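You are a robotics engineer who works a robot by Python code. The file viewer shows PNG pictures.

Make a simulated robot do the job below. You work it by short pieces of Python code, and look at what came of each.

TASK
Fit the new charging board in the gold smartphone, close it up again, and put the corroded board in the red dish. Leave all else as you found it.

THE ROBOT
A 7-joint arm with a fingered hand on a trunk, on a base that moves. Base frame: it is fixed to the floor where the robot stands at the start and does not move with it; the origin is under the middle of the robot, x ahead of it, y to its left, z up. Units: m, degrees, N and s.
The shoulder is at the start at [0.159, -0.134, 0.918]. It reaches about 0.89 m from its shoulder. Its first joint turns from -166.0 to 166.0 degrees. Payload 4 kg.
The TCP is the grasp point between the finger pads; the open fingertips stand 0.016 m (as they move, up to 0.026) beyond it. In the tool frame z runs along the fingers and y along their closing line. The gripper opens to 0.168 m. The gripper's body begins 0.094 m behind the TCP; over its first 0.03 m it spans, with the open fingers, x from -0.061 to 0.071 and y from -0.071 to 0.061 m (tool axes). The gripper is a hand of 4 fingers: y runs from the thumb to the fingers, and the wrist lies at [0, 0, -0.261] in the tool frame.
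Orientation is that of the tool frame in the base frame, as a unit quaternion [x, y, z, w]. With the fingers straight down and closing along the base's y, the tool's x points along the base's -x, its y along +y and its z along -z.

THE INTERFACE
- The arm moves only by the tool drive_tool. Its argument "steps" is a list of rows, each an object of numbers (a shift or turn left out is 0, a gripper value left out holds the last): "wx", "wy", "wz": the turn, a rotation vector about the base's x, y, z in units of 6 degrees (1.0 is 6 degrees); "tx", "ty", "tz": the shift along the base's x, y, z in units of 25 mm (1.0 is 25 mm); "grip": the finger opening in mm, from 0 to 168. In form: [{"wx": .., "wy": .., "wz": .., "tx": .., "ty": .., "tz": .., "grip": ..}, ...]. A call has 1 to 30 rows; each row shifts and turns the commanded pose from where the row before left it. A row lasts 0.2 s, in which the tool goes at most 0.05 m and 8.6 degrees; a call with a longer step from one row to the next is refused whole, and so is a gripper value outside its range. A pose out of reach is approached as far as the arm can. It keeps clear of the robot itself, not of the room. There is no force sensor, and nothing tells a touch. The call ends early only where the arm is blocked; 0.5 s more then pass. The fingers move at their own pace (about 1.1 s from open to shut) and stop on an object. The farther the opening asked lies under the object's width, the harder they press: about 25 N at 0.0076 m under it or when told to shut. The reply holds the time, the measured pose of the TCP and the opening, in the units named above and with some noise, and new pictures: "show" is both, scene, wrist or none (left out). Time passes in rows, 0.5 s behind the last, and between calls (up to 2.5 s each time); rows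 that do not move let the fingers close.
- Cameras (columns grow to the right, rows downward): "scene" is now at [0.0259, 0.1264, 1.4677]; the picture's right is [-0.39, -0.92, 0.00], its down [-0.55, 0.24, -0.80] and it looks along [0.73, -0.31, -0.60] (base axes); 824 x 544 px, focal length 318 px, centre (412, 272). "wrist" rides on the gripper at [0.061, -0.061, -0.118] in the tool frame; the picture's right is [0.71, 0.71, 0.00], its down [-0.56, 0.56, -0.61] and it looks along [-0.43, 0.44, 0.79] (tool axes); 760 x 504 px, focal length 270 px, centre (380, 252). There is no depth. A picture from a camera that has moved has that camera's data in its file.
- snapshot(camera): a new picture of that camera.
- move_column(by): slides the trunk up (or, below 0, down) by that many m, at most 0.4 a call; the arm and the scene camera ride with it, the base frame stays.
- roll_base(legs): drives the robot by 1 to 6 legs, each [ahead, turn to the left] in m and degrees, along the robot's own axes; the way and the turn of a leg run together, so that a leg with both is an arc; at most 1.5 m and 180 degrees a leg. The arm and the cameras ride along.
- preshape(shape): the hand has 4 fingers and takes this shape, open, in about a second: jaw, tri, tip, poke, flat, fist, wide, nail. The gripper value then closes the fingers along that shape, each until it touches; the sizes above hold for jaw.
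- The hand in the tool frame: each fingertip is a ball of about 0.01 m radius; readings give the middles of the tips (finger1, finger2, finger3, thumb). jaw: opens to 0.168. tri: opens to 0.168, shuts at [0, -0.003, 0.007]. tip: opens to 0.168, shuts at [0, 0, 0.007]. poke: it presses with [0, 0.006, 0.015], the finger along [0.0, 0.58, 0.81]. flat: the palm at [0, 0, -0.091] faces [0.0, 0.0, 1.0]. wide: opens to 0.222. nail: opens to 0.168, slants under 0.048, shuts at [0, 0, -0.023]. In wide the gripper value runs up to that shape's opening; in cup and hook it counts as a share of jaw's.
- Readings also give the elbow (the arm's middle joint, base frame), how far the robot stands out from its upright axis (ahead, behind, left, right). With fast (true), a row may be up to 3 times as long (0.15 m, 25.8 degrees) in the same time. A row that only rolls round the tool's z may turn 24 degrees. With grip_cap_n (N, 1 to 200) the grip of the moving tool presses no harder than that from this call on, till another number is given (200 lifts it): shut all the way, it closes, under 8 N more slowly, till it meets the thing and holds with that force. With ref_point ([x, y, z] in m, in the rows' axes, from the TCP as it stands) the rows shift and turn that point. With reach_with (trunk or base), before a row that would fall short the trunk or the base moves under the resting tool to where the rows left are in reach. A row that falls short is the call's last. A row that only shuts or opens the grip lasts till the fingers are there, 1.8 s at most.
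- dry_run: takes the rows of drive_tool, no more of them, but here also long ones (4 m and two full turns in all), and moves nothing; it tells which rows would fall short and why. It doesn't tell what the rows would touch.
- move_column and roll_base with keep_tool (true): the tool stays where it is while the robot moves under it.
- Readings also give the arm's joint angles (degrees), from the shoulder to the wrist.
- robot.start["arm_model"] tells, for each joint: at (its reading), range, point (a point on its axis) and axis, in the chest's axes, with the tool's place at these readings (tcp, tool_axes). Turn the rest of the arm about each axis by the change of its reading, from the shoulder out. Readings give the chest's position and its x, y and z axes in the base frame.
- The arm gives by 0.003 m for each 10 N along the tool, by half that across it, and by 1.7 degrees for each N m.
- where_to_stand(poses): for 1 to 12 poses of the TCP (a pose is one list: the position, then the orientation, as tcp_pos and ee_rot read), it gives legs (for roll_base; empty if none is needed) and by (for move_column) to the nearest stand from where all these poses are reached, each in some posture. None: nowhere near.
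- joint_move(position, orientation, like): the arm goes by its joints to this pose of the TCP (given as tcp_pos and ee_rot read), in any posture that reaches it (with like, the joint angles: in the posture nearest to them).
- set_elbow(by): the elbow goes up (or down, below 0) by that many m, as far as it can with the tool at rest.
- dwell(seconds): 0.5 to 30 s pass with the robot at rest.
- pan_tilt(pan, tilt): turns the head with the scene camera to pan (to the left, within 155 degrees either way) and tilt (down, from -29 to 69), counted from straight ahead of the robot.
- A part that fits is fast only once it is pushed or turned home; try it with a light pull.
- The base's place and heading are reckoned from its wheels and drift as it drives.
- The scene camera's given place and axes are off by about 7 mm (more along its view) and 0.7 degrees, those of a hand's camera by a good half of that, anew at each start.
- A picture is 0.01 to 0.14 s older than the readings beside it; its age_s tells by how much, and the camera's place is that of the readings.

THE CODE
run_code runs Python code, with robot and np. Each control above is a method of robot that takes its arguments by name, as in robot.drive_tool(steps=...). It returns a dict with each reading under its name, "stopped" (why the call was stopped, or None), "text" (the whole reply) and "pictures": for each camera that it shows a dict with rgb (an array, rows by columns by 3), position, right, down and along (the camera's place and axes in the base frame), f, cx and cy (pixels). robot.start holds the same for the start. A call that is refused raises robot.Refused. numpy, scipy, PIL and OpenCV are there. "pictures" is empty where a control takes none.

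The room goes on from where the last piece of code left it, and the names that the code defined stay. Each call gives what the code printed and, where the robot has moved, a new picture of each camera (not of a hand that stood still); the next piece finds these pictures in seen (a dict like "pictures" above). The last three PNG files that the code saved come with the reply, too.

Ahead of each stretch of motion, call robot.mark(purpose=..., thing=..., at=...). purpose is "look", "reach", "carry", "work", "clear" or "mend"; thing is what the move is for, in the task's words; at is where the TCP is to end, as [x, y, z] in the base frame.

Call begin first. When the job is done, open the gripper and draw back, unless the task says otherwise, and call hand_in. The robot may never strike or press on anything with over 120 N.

Request:
begin()

```text
The code runs in /workdir/runs/start0.
t: 0.0
tcp_pos: [0.3871, -0.0605, 1.036]
ee_rot: [0.0, 1.0, 0.0, -0.001]
opening: 0.1679
shape: jaw
fingertips: [[0.093, -0.0004, 0.0064], [-0.0002, 0.093, 0.0071], [-0.0935, -0.0004, 0.0067], [-0.0001, -0.0932, 0.0074]]
joint angles: [53.5, -59.3, -14.6, 104.7, -41.6, 89.9, -42.7]
elbow: [0.1269, -0.1351, 1.2581]
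trunk travel left (down, up): [-0.481, 0.109]
robot x, y, heading: [0.0012, -0.0034, -0.2]
stands out: [0.494, 0.255, 0.267, 0.267]
chest position: [0.0007, 0.0003, 0.9975]
chest axes: [[1.0, 0.0, 0.0], [0.0, 1.0, 0.0], [0.0, 0.0, 1.0]]
head pan, tilt: [-23.1, 37.1]
at 0 s; pictures: scene, wrist
```

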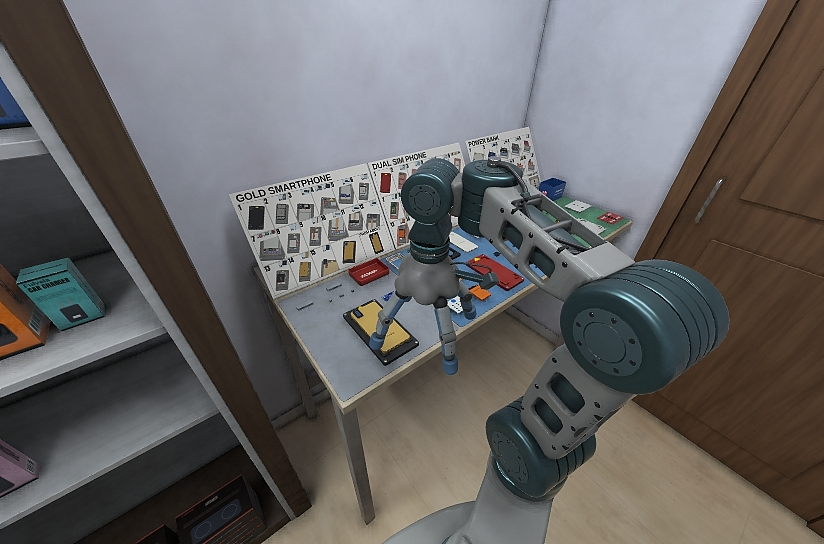

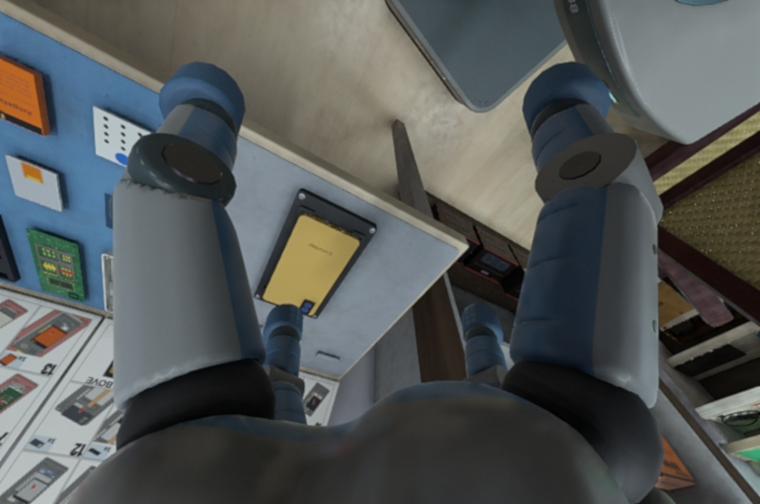

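```python
from PIL import Image
import cv2, json
print({k:v for k,v in robot.start.items() if k not in('pictures','text')})
P=robot.start['pictures']
for k,p in P.items():
    print(k,{a:b for a,b in p.items() if a!='rgb'})
def crop(p,box,s,name):
    im=Image.fromarray(p['rgb'] if isinstance(p,dict) else p).crop(box)
    im=im.resize((int(im.width*s),int(im.height*s)),Image.LANCZOS); im.save(name); return im
crop(P['scene'],(220,140,440,320),6,'a.png')
crop(P['scene'],(260,230,540,420),5,'b.png')
```

```text
{'stopped': None, 't': 0.0, 'tcp_pos': [0.3871, -0.0605, 1.036], 'ee_rot': [0.0, 1.0, 0.0, -0.001], 'opening': 0.1679, 'shape': 'jaw', 'fingertips': [[0.093, -0.0004, 0.0064], [-0.0002, 0.093, 0.0071], [-0.0935, -0.0004, 0.0067], [-0.0001, -0.0932, 0.0074]], 'joint angles': [53.5, -59.3, -14.6, 104.7, -41.6, 89.9, -42.7], 'elbow': [0.1269, -0.1351, 1.2581], 'trunk travel left (down, up)': [-0.481, 0.109], 'robot x, y, heading': [0.0012, -0.0034, -0.2], 'stands out': [0.494, 0.255, 0.267, 0.267], 'chest position': [0.0007, 0.0003, 0.9975], 'chest axes': [[1.0, 0.0, 0.0], [0.0, 1.0, 0.0], [0.0, 0.0, 1.0]], 'head pan, tilt': [-23.1, 37.1], 'arm_model': {'at': [53.53, -59.27, -14.58, 104.66, -41.57, 89.93, -42.7], 'range': [[-164.0, 164.0], [-135.0, 135.0], [-84.0, 118.0], [2.0, 147.0], [-84.0, 84.0], [-115.0, 115.0], [-172.0, 172.0]], 'point': [[0.06, 0.0, -0.1597], [0.1587, -0.1335, -0.0797], [0.1587, -0.1335, 0.0001], [0.1276, -0.1366, 0.2629], [0.3381, -0.1155, 0.2986], [0.3889, -0.0604, 0.2985], [0.3889, -0.0604, 0.2285]], 'axis': [[0.0, 0.0, -1.0], [0.0, 0.0, -1.0], [-0.0999, 0.995, 0.0], [-0.0999, 0.995, 0.0], [-0.0013, -0.0001, -1.0], [-0.7349, 0.6782, 0.0009], [-0.0005, 0.0007, -1.0]], 'slides': [False, False, False, False, False, False, False], 'tcp': [0.3888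, -0.0602, 0.0378], 'tool_axes': [[-1.0, 0.0, 0.0005], [0.0, 1.0, 0.0007], [-0.0005, 0.0007, -1.0]]}}
scene {'position': array([0.0259, 0.1264, 1.4677]), 'right': array([-0.3927, -0.9197,  0.    ]), 'down': array([-0.5543,  0.2367, -0.7979]), 'along': array([ 0.7338, -0.3134, -0.6028]), 'f': 317.9, 'cx': 412.0, 'cy': 272.0, 'age_s': 0.076}
wrist {'position': array([ 0.328 , -0.1212,  1.155 ]), 'right': array([-7.073e-01,  7.069e-01,  3.000e-04]), 'down': array([0.5578, 0.5579, 0.6145]), 'along': array([ 0.4343,  0.4348, -0.7889]), 'f': 269.9, 'cx': 380.0, 'cy': 252.0, 'age_s': 0.102}
at 0 s; pictures: a.png, b.png
```

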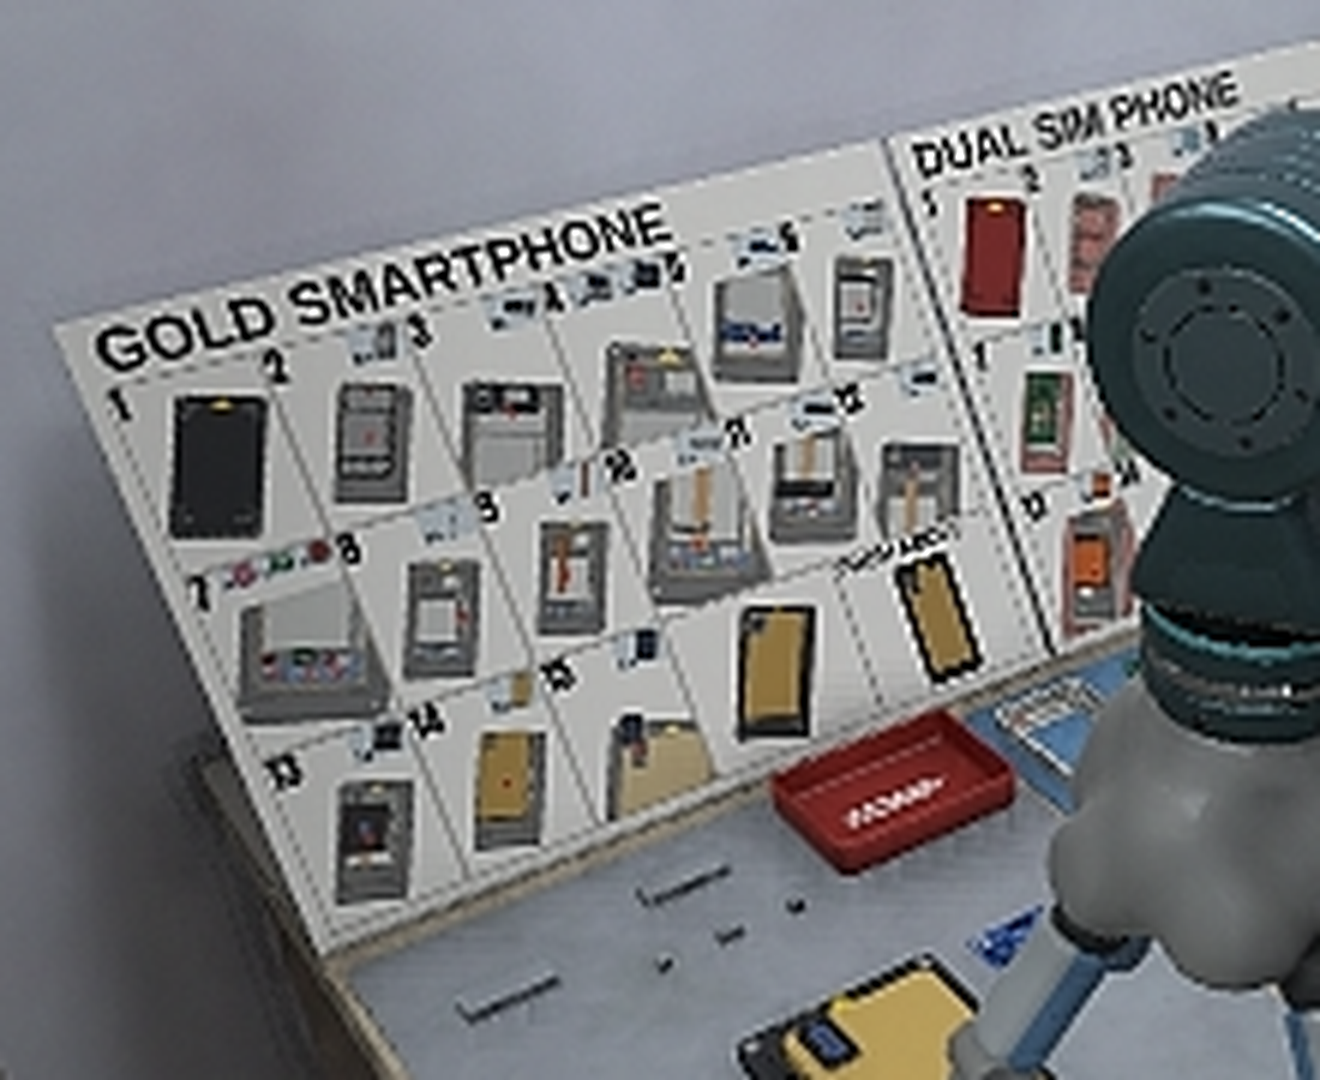

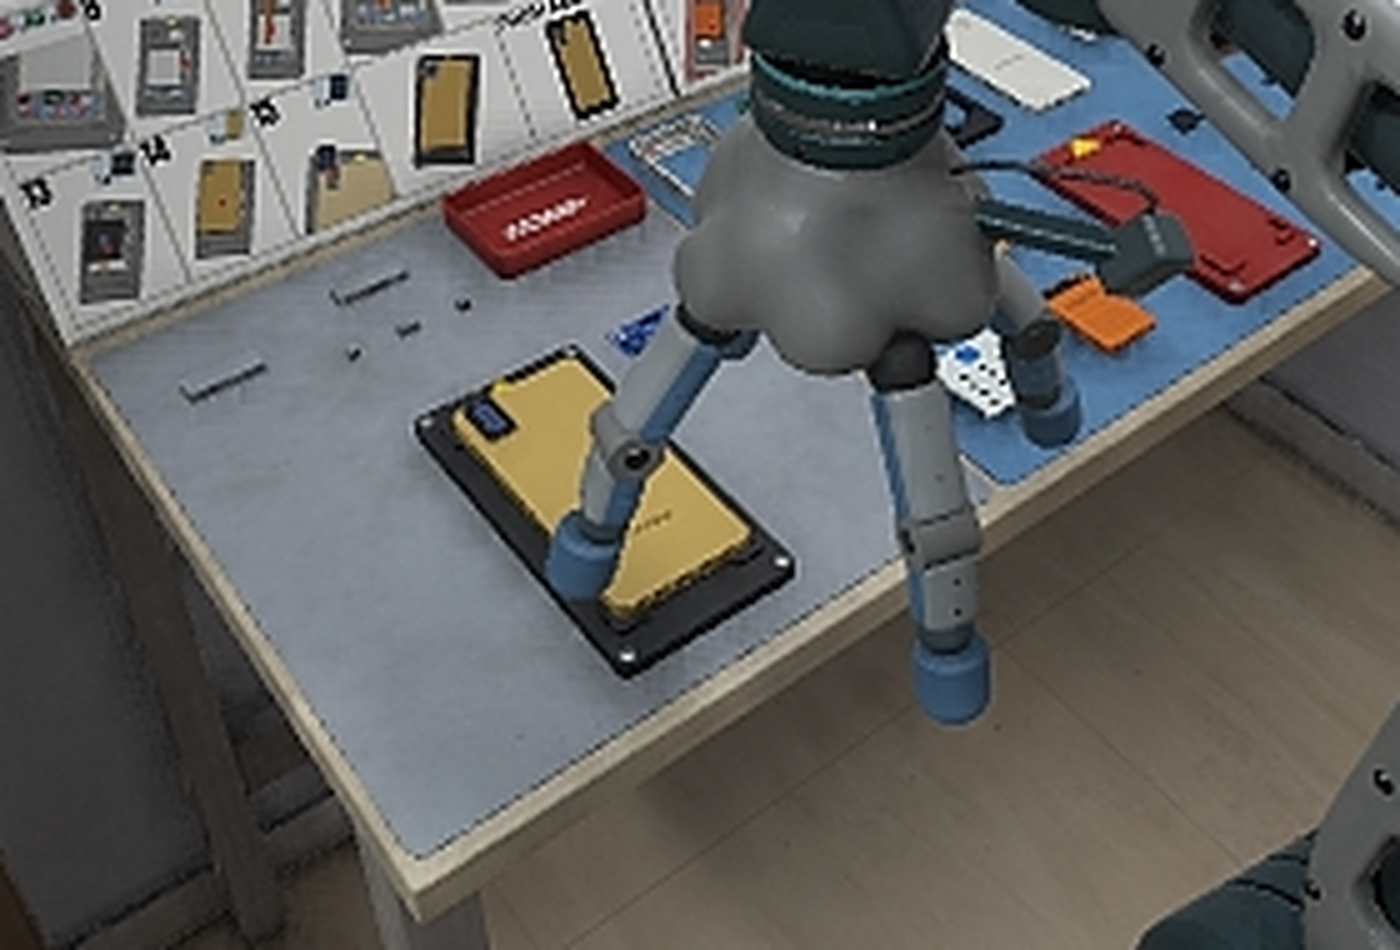

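```python
from scipy.spatial.transform import Rotation as Rot
np.set_printoptions(precision=4,suppress=True,linewidth=160)
def ray(p,u,v):
    d=np.array(p['along'])+np.array(p['right'])*(u-p['cx'])/p['f']+np.array(p['down'])*(v-p['cy'])/p['f']
    return np.array(p['position']),d/np.linalg.norm(d)
def onz(p,u,v,z):
    o,d=ray(p,u,v); return o+d*(z-o[2])/d[2]
def proj(p,X):
    X=np.atleast_2d(np.array(X,float))-np.array(p['position'])
    z=X@np.array(p['along'])
    return np.stack([p['cx']+p['f']*(X@np.array(p['right']))/z,p['cy']+p['f']*(X@np.array(p['down']))/z],-1)
def tri(obs):
    A=np.zeros((3,3));b=np.zeros(3)
    for p,u,v in obs:
        o,d=ray(p,u,v);M=np.eye(3)-np.outer(d,d);A+=M;b+=M@o
    X=np.linalg.solve(A,b)
    return X,[np.round(proj(p,X)[0]-[u,v],1) for p,u,v in obs]
S0,W0=P['scene'],P['wrist']
for a,b in [((385.6,361.4),(371,230)),((416.6,342.4),(303,196)),((343,408),(467,246)),((374,300.4),(259,296))]:
    print(tri([(S0,*a),(W0,*b)]))
def avg(cam,n=8):
    ps=[robot.snapshot(camera=cam)['pictures'][cam] for i in range(n)]
    q=dict(ps[-1]); q['rgb']=np.clip(np.mean([p['rgb'].astype(float) for p in ps],0)+.5,0,255).astype(np.uint8)
    for k in('position','right','down','along'): q[k]=np.mean([p[k] for p in ps],0)
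    return q
r=robot.snapshot(camera='scene'); print(r.keys(), r['text'])
S0a=avg('scene');W0a=avg('wrist')
crop(S0a,(220,140,440,320),6,'a.png')
crop(W0a,(220,160,420,380),5,'b.png')
print(robot.snapshot(camera='scene')['text'])
```

```text
(array([0.468 , 0.0032, 0.8693]), [array([-0.1, -0.1]), array([ 0.1, -0.3])])
(array([ 0.4908, -0.0844,  0.8687]), [array([0.1, 0.1]), array([-0.1,  0.2])])
(array([0.3998, 0.1181, 0.8601]), [array([0.2, 0.2]), array([-0.2,  0.4])])
(array([ 0.674 , -0.0352,  0.8711]), [array([-0. , -0.2]), array([ 0.3, -0.4])])
dict_keys(['stopped', 'text', 'taken', 'pictures']) taken
taken
at 0 s; pictures: a.png, b.png
```

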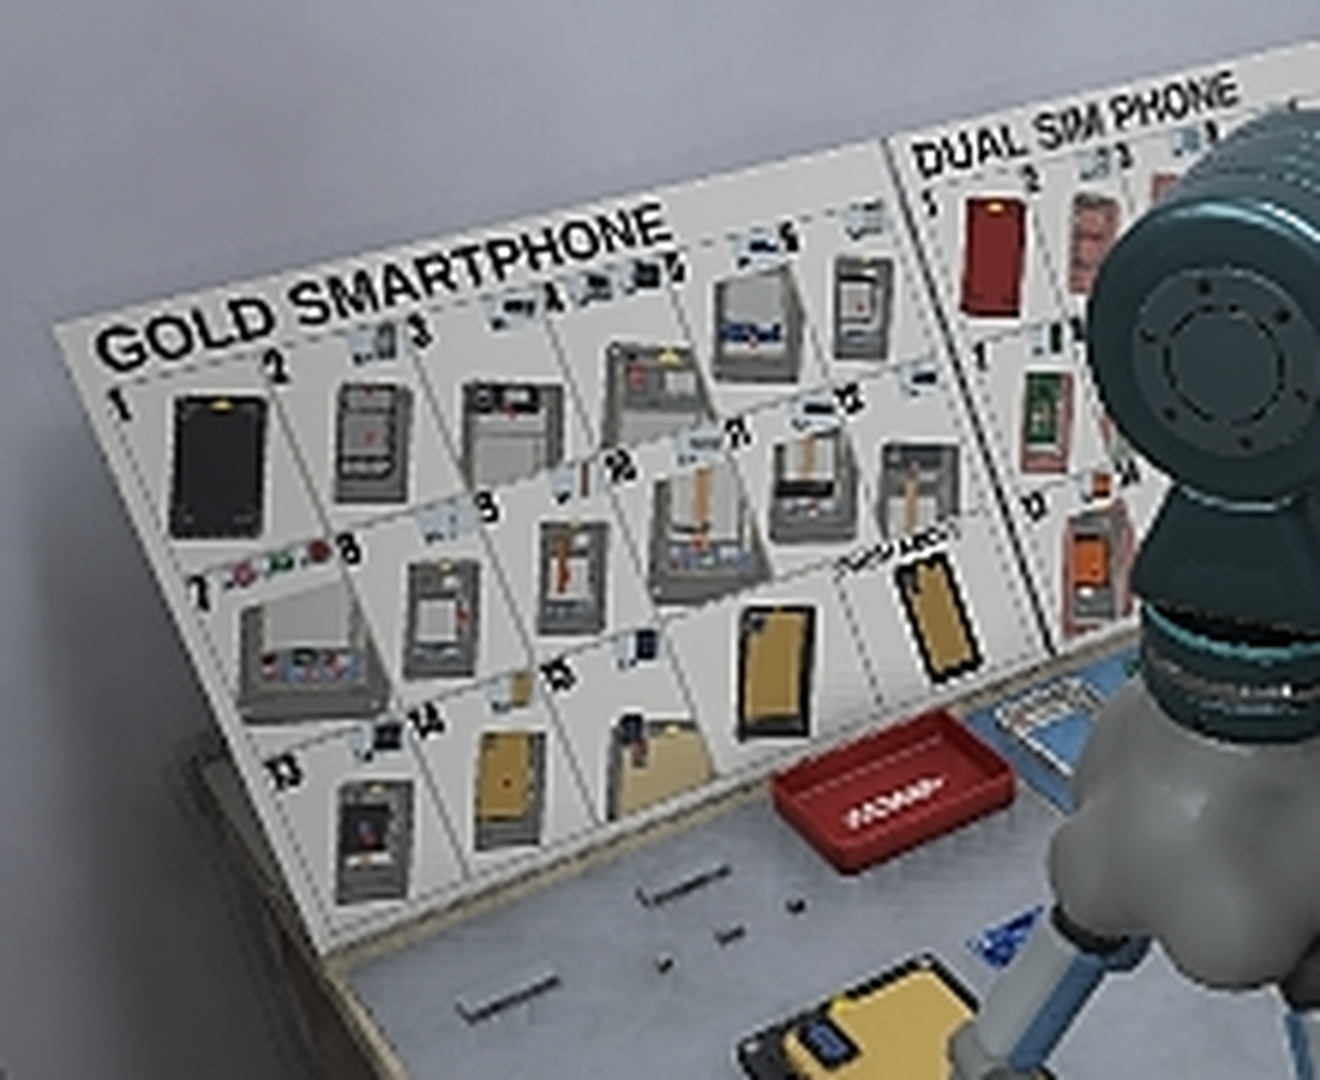

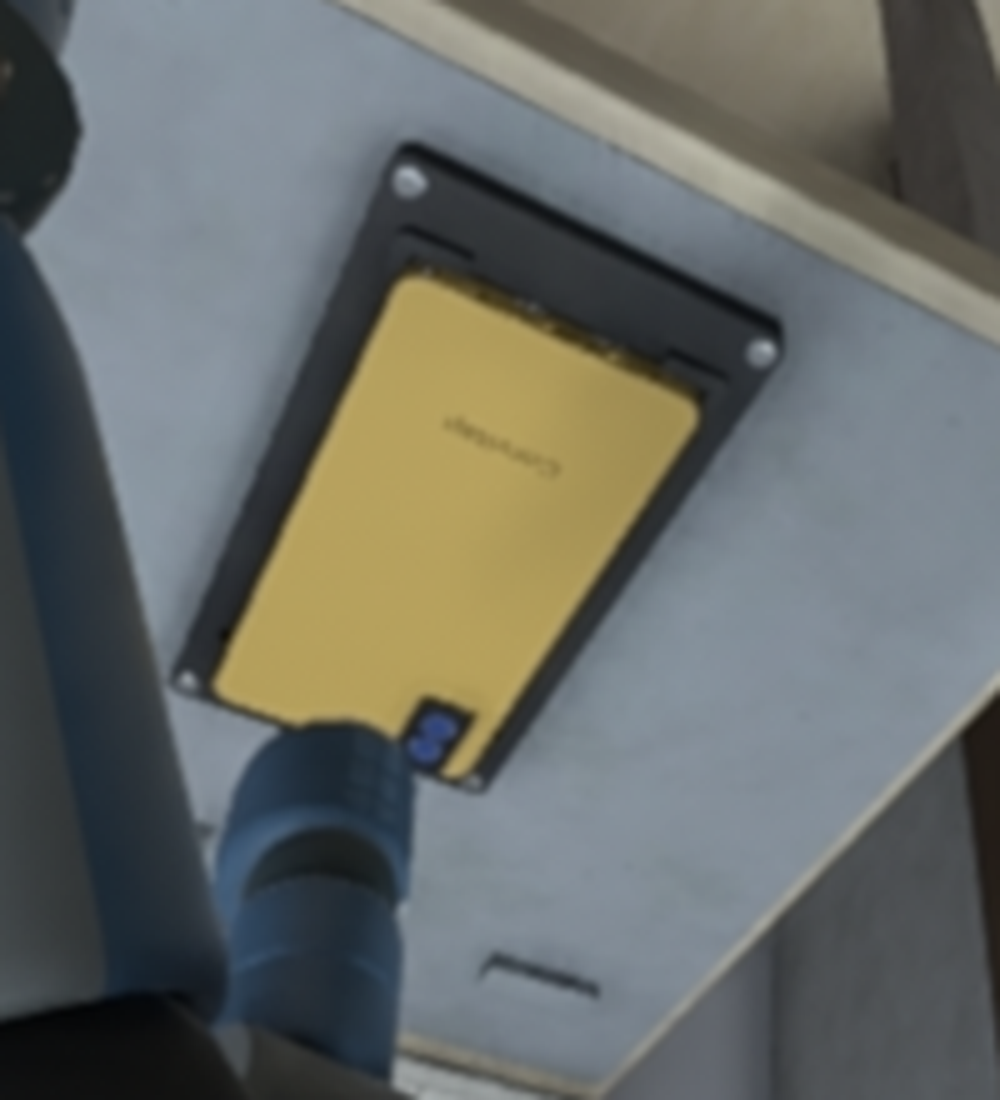

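```python
def plane_view(p,O,U,V,w,h,res,interp=cv2.INTER_CUBIC):
    # O top-left, U right, V down
    jj,ii=np.meshgrid(np.arange(int(w/res)),np.arange(int(h/res)))
    X=np.array(O)+jj[...,None]*res*np.array(U)+ii[...,None]*res*np.array(V)
    uv=proj(p,X.reshape(-1,3)).reshape(*jj.shape,2).astype(np.float32)
    return cv2.remap(p['rgb'],uv[...,0]-0.5,uv[...,1]-0.5,interp)
def top(p,x0,x1,y0,y1,z,res,name=None,grid=0.05):
    im=plane_view(p,[x1,y1,z],[0,-1,0],[-1,0,0],y1-y0,x1-x0,res).copy()
    if grid:
        for x in np.arange(np.ceil(x0/grid)*grid,x1,grid):
            r=int((x1-x)/res); cv2.line(im,(0,r),(12,r),(255,0,0),1); cv2.putText(im,'%.3f'%x,(14,r+4),0,0.4,(255,0,0),1)
        for y in np.arange(np.ceil(y0/grid)*grid,y1,grid):
            c=int((y1-y)/res); cv2.line(im,(c,0),(c,12),(255,0,0),1); cv2.putText(im,'%.3f'%y,(c-18,24),0,0.4,(255,0,0),1)
    if name: Image.fromarray(im).save(name)
    return im
top(S0a,0.35,1.0,-0.6,0.25,0.861,0.0007,'a.png')
for uv in [(274,298),(395,248),(343,408)]: print(onz(S0,*uv,0.861))
```

```text
[0.8059 0.2219 0.861 ]
[ 0.9167 -0.189   0.861 ]
[0.3998 0.1184 0.861 ]
at 0 s; pictures: a.png
```

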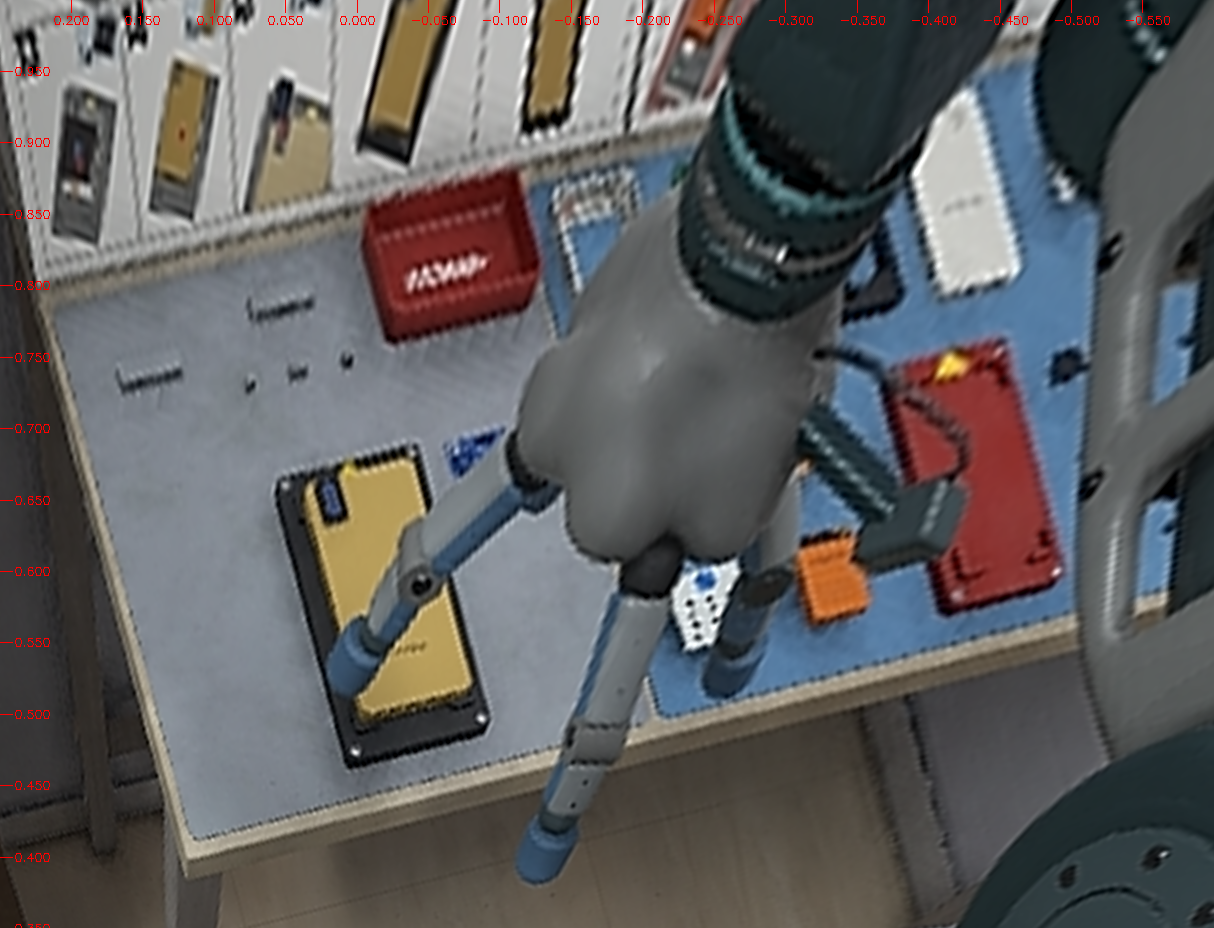

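```python
A=np.array([0.8059,0.2219,0.861]);B=np.array([0.9167,-0.189,0.861])
eR=(B-A)/np.linalg.norm(B-A); print(np.degrees(np.arctan2(eR[0],-eR[1])))
def onplane(p,u,v,O,n):
    o,d=ray(p,u,v); return o+d*((np.array(O)-o)@n)/(d@n)
TL=onplane(S0,229,194,A,eR); TR=onplane(S0,367.5,163,B,eR); print(TL,TR,np.linalg.norm(TL-A),np.linalg.norm(B-A))
eD=(A-TL)/np.linalg.norm(A-TL); print(eD,np.degrees(np.arcsin(-eD[2])))
im=plane_view(S0a,TL-0.01*eR-0.01*eD,eR,eD,0.45,0.33,0.00035); Image.fromarray(im).save('a.png')
import inspect
print([m for m in dir(robot) if not m.startswith('_')])
```

```text
15.090988464453805
[0.9407 0.2583 1.1279] [ 1.0525 -0.1524  1.1224] 0.30123708008171335 0.42557660884968757
[-0.4476 -0.1207 -0.886 ] 62.38020972536547
['Refused', 'start']
at 0 s; pictures: a.png
```

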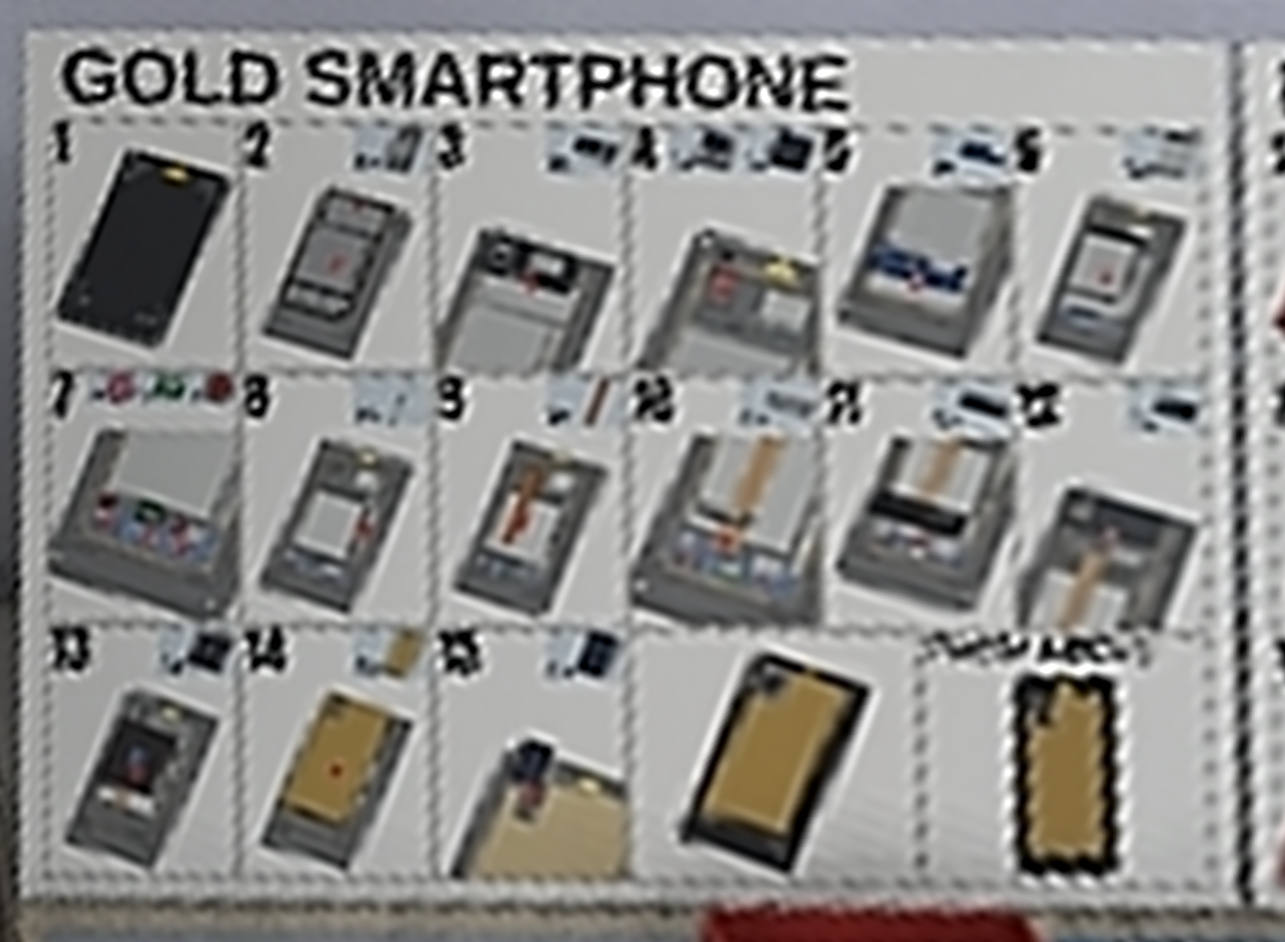

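```python
robot.mark(purpose='look',thing='gold smartphone instruction card',at=[0.75,0.05,1.05])
r=robot.preshape(shape='nail'); print(r['text'])
```

```text
t: 0.9
tcp_pos: [0.3872, -0.0605, 1.036]
ee_rot: [0.0, 1.0, 0.0, -0.001]
opening: 0.1679
shape: nail
fingertips: [[0.1192, 0.0, -0.0091], [-0.0002, 0.093, 0.0071], [-0.119, 0.0003, -0.0086], [-0.0001, -0.0932, 0.0074]]
joint angles: [53.5, -59.3, -14.6, 104.7, -41.6, 89.9, -42.7]
elbow: [0.1269, -0.1351, 1.2581]
trunk travel left (down, up): [-0.481, 0.109]
robot x, y, heading: [0.0012, -0.0034, -0.2]
stands out: [0.522, 0.255, 0.267, 0.267]
chest position: [0.0007, 0.0003, 0.9975]
chest axes: [[1.0, 0.0, 0.0], [0.0, 1.0, 0.0], [0.0, 0.0, 1.0]]
head pan, tilt: [-23.1, 37.1]
at 1 s; pictures: scene, wrist
```

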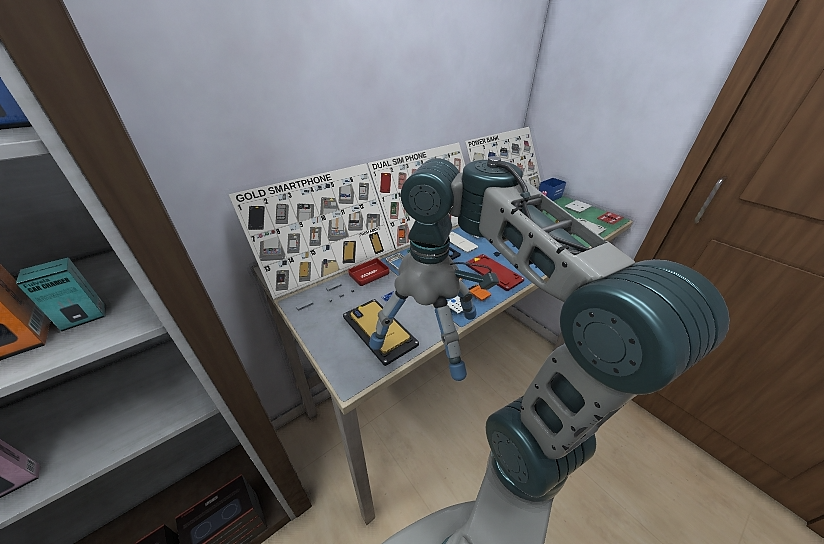

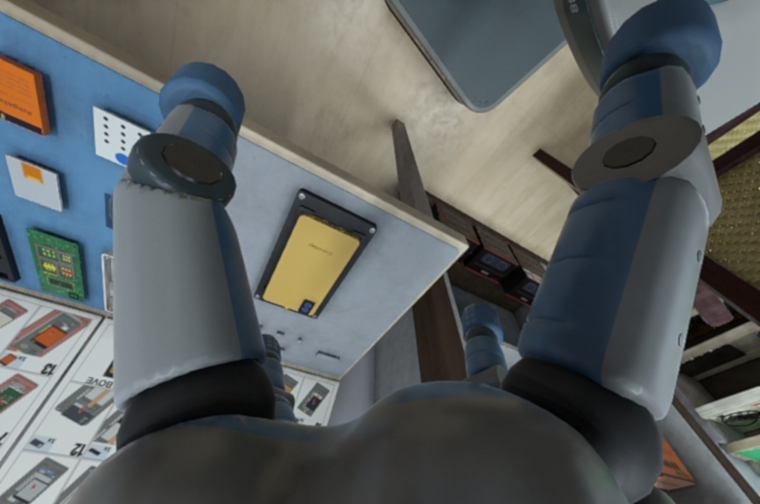

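```python
from scipy.spatial.transform import Slerp
R_down=Rot.from_quat([0,1,0,0])
cmd={'p':np.array(r['tcp_pos']),'R':R_down,'g':168.}
last=r
def Rz(a): return Rot.from_euler('z',a,degrees=True)
def mkrows(wps,p0=None,R0=None,g0=None):
    # wps: list of dict(p,R,g,step,rstep,n)
    p=cmd['p'].copy() if p0 is None else np.array(p0); R=cmd['R'] if R0 is None else R0; g=cmd['g'] if g0 is None else g0
    rows=[];states=[]
    for w in wps:
        p1=np.array(w.get('p',p),float); R1=w.get('R',R); g1=w.get('g',g)
        rv=(R1*R.inv()).as_rotvec(degrees=True)
        n=w.get('n') or max(1,int(np.ceil(np.linalg.norm(p1-p)/w.get('step',0.035)-1e-9)),int(np.ceil(np.linalg.norm(rv)/w.get('rstep',8.0)-1e-9)))
        for i in range(n):
            d=(p1-p)/n/0.025; ww=rv/n/6
            row=dict(tx=float(d[0]),ty=float(d[1]),tz=float(d[2]),wx=float(ww[0]),wy=float(ww[1]),wz=float(ww[2]))
            if g1!=g: row['grip']=float(g+(g1-g)*(i+1)/n) if w.get('gramp') else float(g1)
            rows.append(row)
        p,R,g=p1,R1,g1
    return rows,(p,R,g)
def show(r):
    e=(Rot.from_quat(r['ee_rot'])*cmd['R'].inv()).as_rotvec(degrees=True)
    print('t',r['t'],'stopped',r['stopped'],'tcp',r['tcp_pos'],'err mm',np.round((np.array(r['tcp_pos'])-cmd['p'])*1e3,1),'rot err',np.round(e,2),'open',r['opening'],'tips',r['fingertips'][1],r['fingertips'][3],'q',r['joint angles'])
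def go(wps,**kw):
    global last
    rows,(p,R,g)=mkrows(wps)
    for i in range(0,len(rows),30):
        last=robot.drive_tool(steps=rows[i:i+30],**kw)
        if last['stopped']: 
            print('STOPPED',last['text']); cmd.update(p=np.array(last['tcp_pos']),R=Rot.from_quat(last['ee_rot']),g=g); return last
    cmd.update(p=p,R=R,g=g); show(last); return last
def dry(wps):
    rows,_=mkrows([dict(w,n=1) if 0 else dict(w,step=0.15,rstep=30) for w in wps]); print(robot.dry_run(steps=rows)['text'])
nC=np.cross(eR,eD); nC/=np.linalg.norm(nC); print(nC)
xt=(eD+s*eR)/np.sqrt(2) if 0 else None
def cardR():
    for s in(1,-1):
        x=(eD+s*eR)/np.sqrt(2); y=np.cross(nC,x)
        if (x-y)@eD>1: return Rot.from_matrix(np.stack([x,y,nC],1))
RC=cardR()
def cardpose(u,v,d=0.165):
    cam=TL+u*eR+v*eD-d*nC
    return cam-RC.apply([0.061,-0.061,-0.118])
stops=[cardpose(0.075,0.24),cardpose(0.21,0.24),cardpose(0.33,0.17)]
print(stops, (RC*R_down.inv()).as_rotvec(degrees=True))
for s in stops:
    print([np.round(s+RC.apply(t),3) for t in ([.134,0,0],[-.134,0,0],[0,.103,0.016],[0,-.103,0.016])])
dry([dict(p=stops[0],R=RC),dict(p=stops[1]),dict(p=stops[2])])
```

```text
[ 0.8555  0.2307 -0.4636]
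[array([0.8512, 0.1564, 1.0135]), array([0.8864, 0.0261, 1.0135]), array([ 0.949 , -0.0813,  1.0755])] [ 31.5606 -54.5645 -26.8691]
[array([0.784, 0.236, 0.93 ]), array([0.918, 0.076, 1.097]), array([0.879, 0.239, 1.071]), array([0.851, 0.081, 0.942])]
[array([0.819, 0.106, 0.93 ]), array([ 0.953, -0.054,  1.097]), array([0.914, 0.109, 1.071]), array([ 0.886, -0.049,  0.942])]
[array([ 0.882, -0.001,  0.992]), array([ 1.016, -0.161,  1.159]), array([0.976, 0.001, 1.133]), array([ 0.949, -0.157,  1.004])]
would fall short: row 6 (row 6: the arm can't take that pose from this posture; short by 0.016 m and 0.0 degrees; the last pose is in reach with the trunk moved by 0.05 m; with reach_with the robot looks for a place from which the rows are in reach)
fingertips at the last pose, as now bent (base frame): [[0.883, -0.012, 1.004], [0.969, -0.008, 1.13], [1.003, -0.155, 1.154], [0.944, -0.151, 1.013]]
at 1 s; pictures: scene, wrist
```

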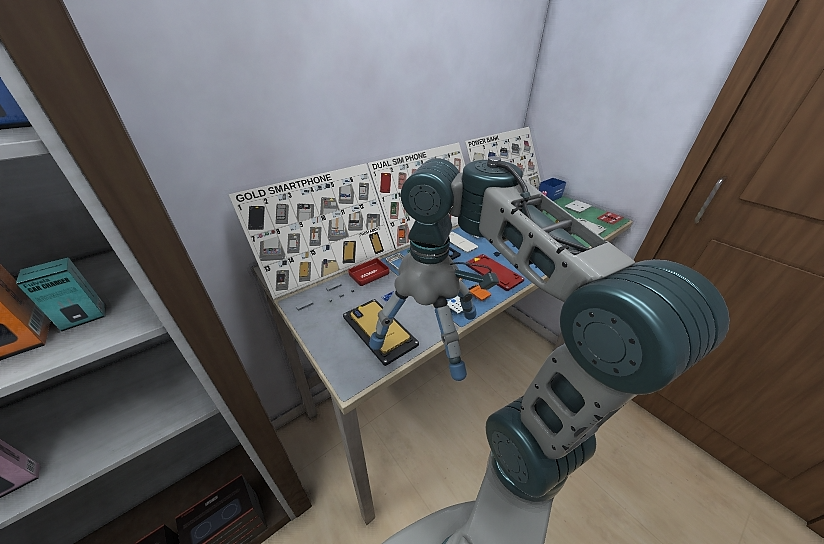

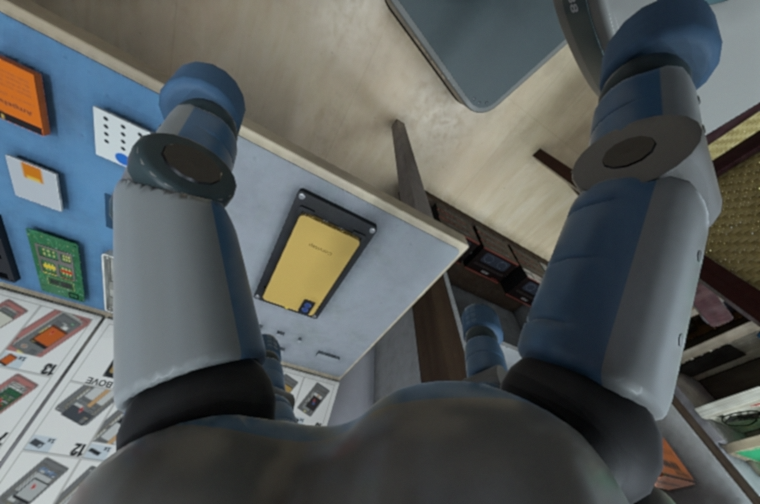

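```python
W1=avg('wrist')
a=plane_view(S0a,TL-0.01*eR-0.01*eD,eR,eD,0.6,0.33,0.0006); b=plane_view(W1,TL-0.01*eR-0.01*eD,eR,eD,0.6,0.33,0.0006)
Image.fromarray(np.vstack([a,b])).save('a.png')
dry([dict(p=stops[0],R=RC),dict(p=stops[1]),dict(p=cardpose(0.32,0.20))])
```

```text
every row is in reach
fingertips at the last pose, as now bent (base frame): [[0.867, -0.006, 0.977], [0.953, -0.002, 1.103], [0.987, -0.149, 1.127], [0.928, -0.145, 0.986]]
at 1 s; pictures: scene, wrist, a.png
```

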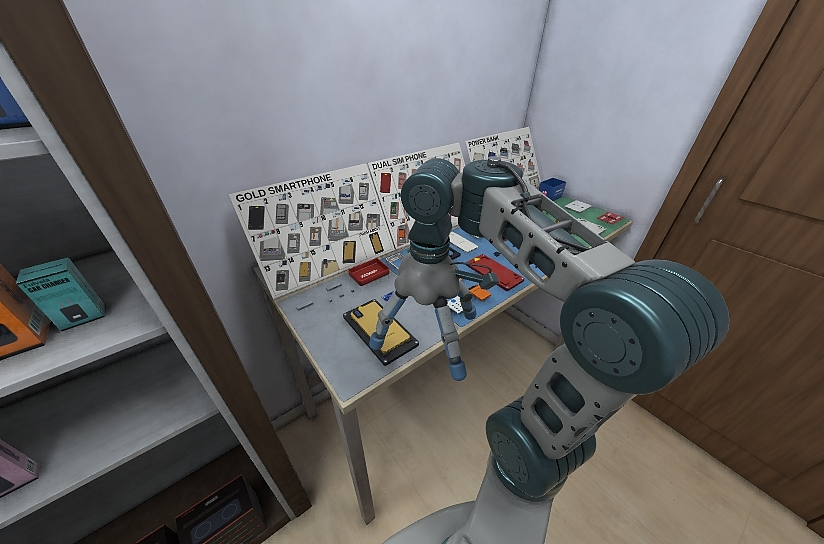

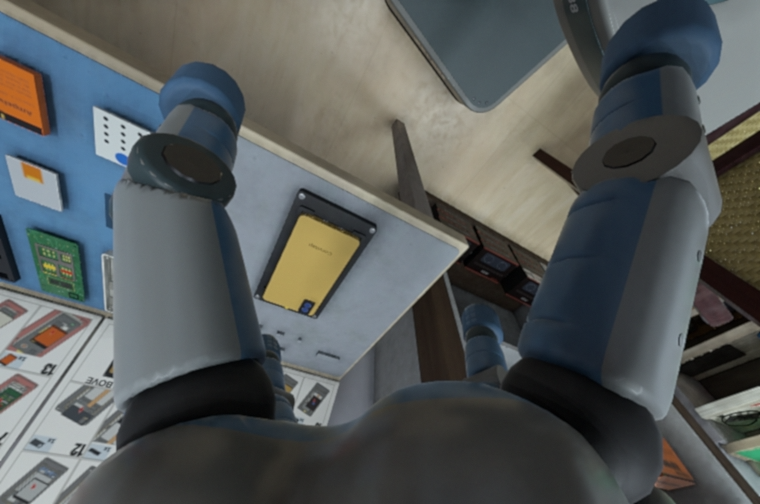

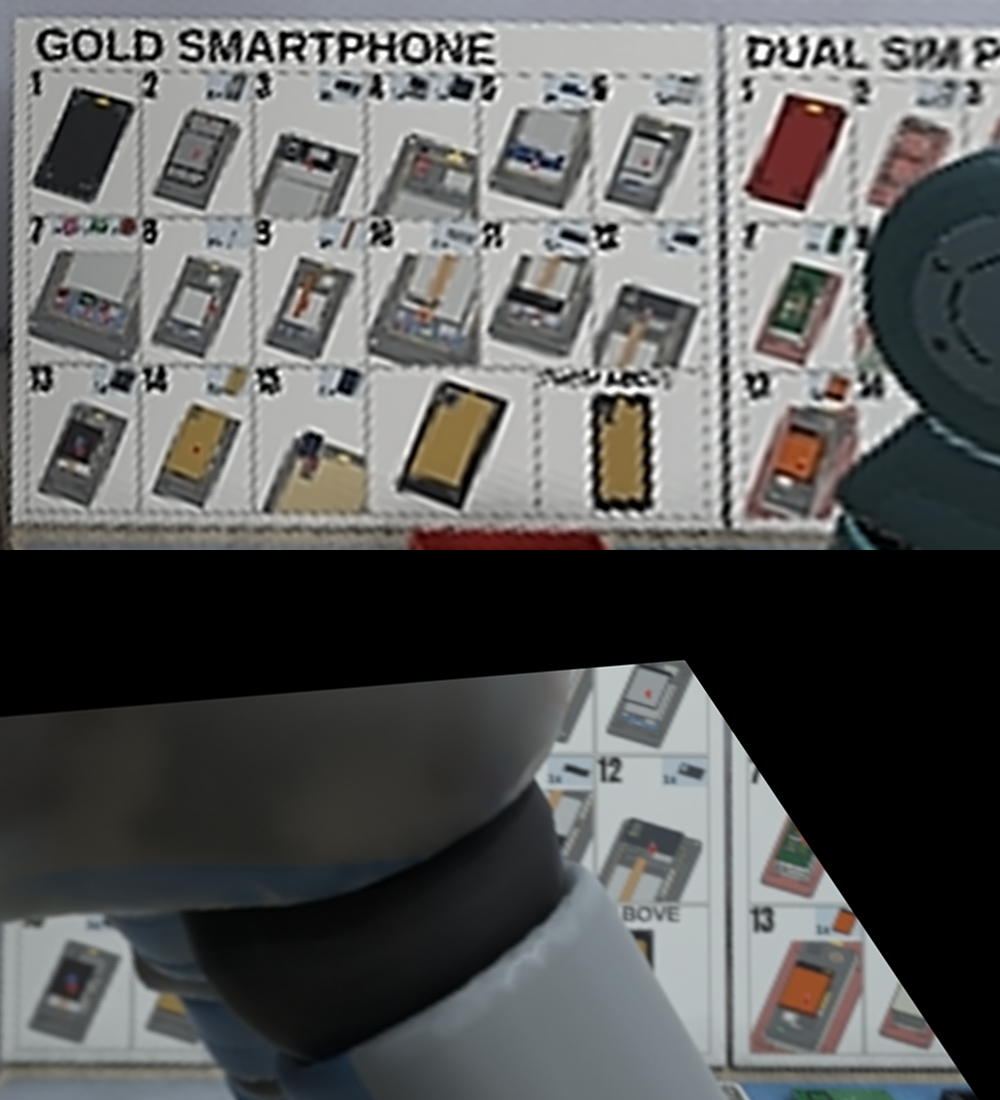

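```python
log=[]
def snap(tag,n=6):
    w=avg('wrist',n); w['tcp']=np.array(last['tcp_pos']); w['quat']=np.array(last['ee_rot']); w['cp']=cmd['p'].copy(); w['cR']=cmd['R']; w['tag']=tag; w['tips']=np.array(last['fingertips']); w['q']=last['joint angles']; w['opening']=last['opening']
    log.append(w); return w
w=snap('start')
p1=cardpose(0.32,0.19,0.20)
robot.mark(purpose='look',thing='gold smartphone instruction card',at=list(map(float,p1)))
go([dict(p=p1,R=RC,step=0.04)])
C1=snap('card1')
Image.fromarray(plane_view(C1,TL+0.2*eR+0.02*eD,eR,eD,0.24,0.22,0.0002)).save('a.png')
```

```text
t 4.3 stopped None tcp [0.9071, -0.0814, 1.0728] err mm [-0.4  0.7 -1.2] rot err [-0.17  0.21  0.08] open 0.1679 tips [-0.0002, 0.093, 0.0071] [-0.0001, -0.0932, 0.0074] q [27.9, -16.5, 42.3, 49.3, -26.2, 26.6, -46.0]
at 4 s; pictures: scene, wrist, a.png
```

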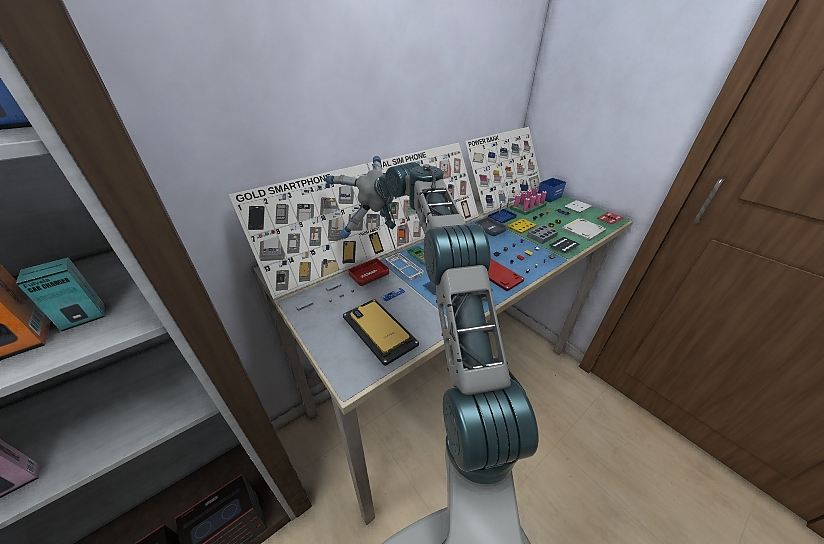

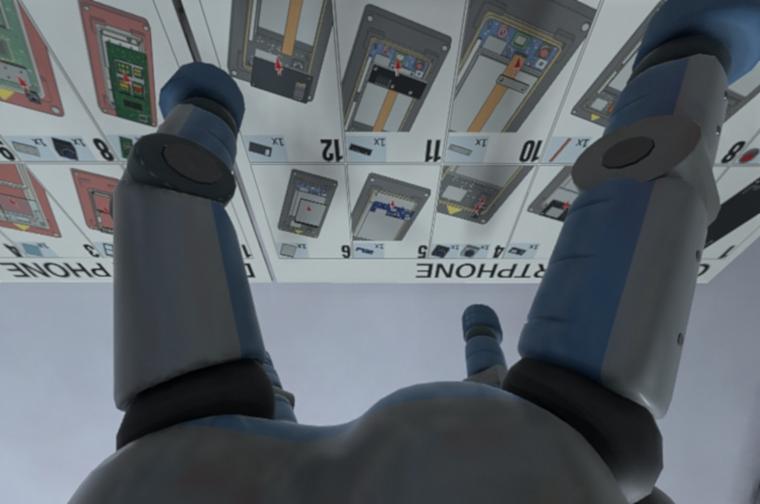

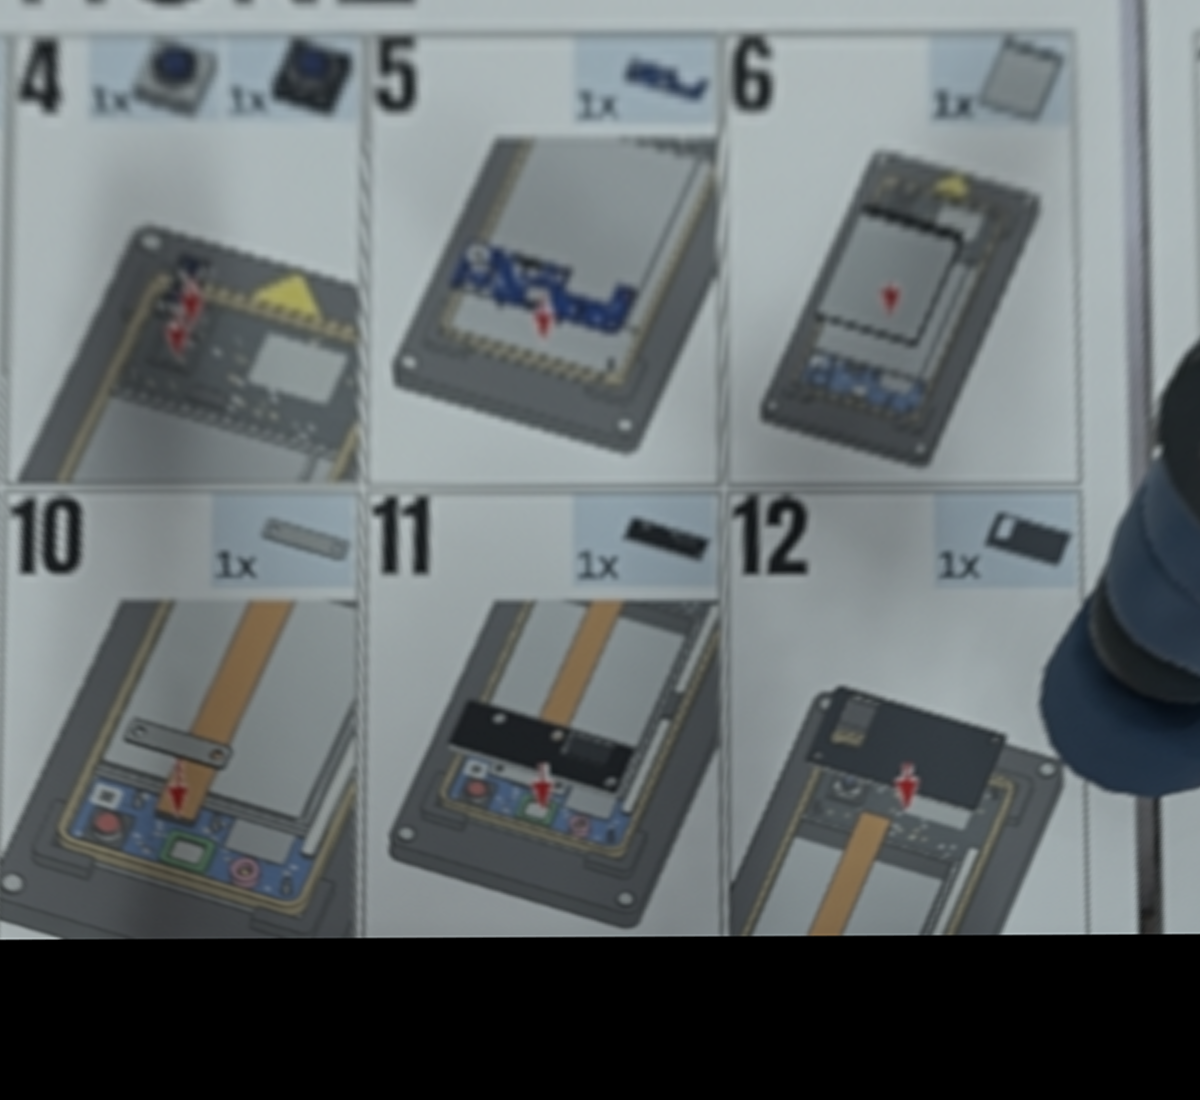

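```python
S1=avg('scene')
p2=cardpose(0.115,0.275,0.185)
print([np.round(p2+RC.apply(t),3) for t in ([.134,0,0],[-.134,0,0],[0,.103,0.016],[0,-.103,0.016])])
robot.mark(purpose='look',thing='gold smartphone instruction card',at=list(map(float,p2)))
go([dict(p=p2,R=RC,step=0.035)])
C2=snap('card2')
TL2=TL-0.008*nC
Image.fromarray(plane_view(C2,TL2-0.0*eR+0.11*eD,eR,eD,0.26,0.19,0.00018)).save('a.png')
top(S1,0.4,0.9,-0.25,0.25,0.861,0.0005,'b.png');
```

```text
[array([0.762, 0.189, 0.908]), array([0.896, 0.029, 1.076]), array([0.856, 0.192, 1.049]), array([0.829, 0.034, 0.92 ])]
t 6.2 stopped None tcp [0.8335, 0.1101, 0.9905] err mm [ 4.6  1.1 -1.2] rot err [-0.15 -0.09  0.14] open 0.1679 tips [-0.0002, 0.093, 0.0071] [-0.0001, -0.0932, 0.0074] q [25.3, -42.3, 26.5, 92.0, 1.7, -0.8, -44.2]
at 6 s; pictures: scene, wrist, a.png, b.png
```

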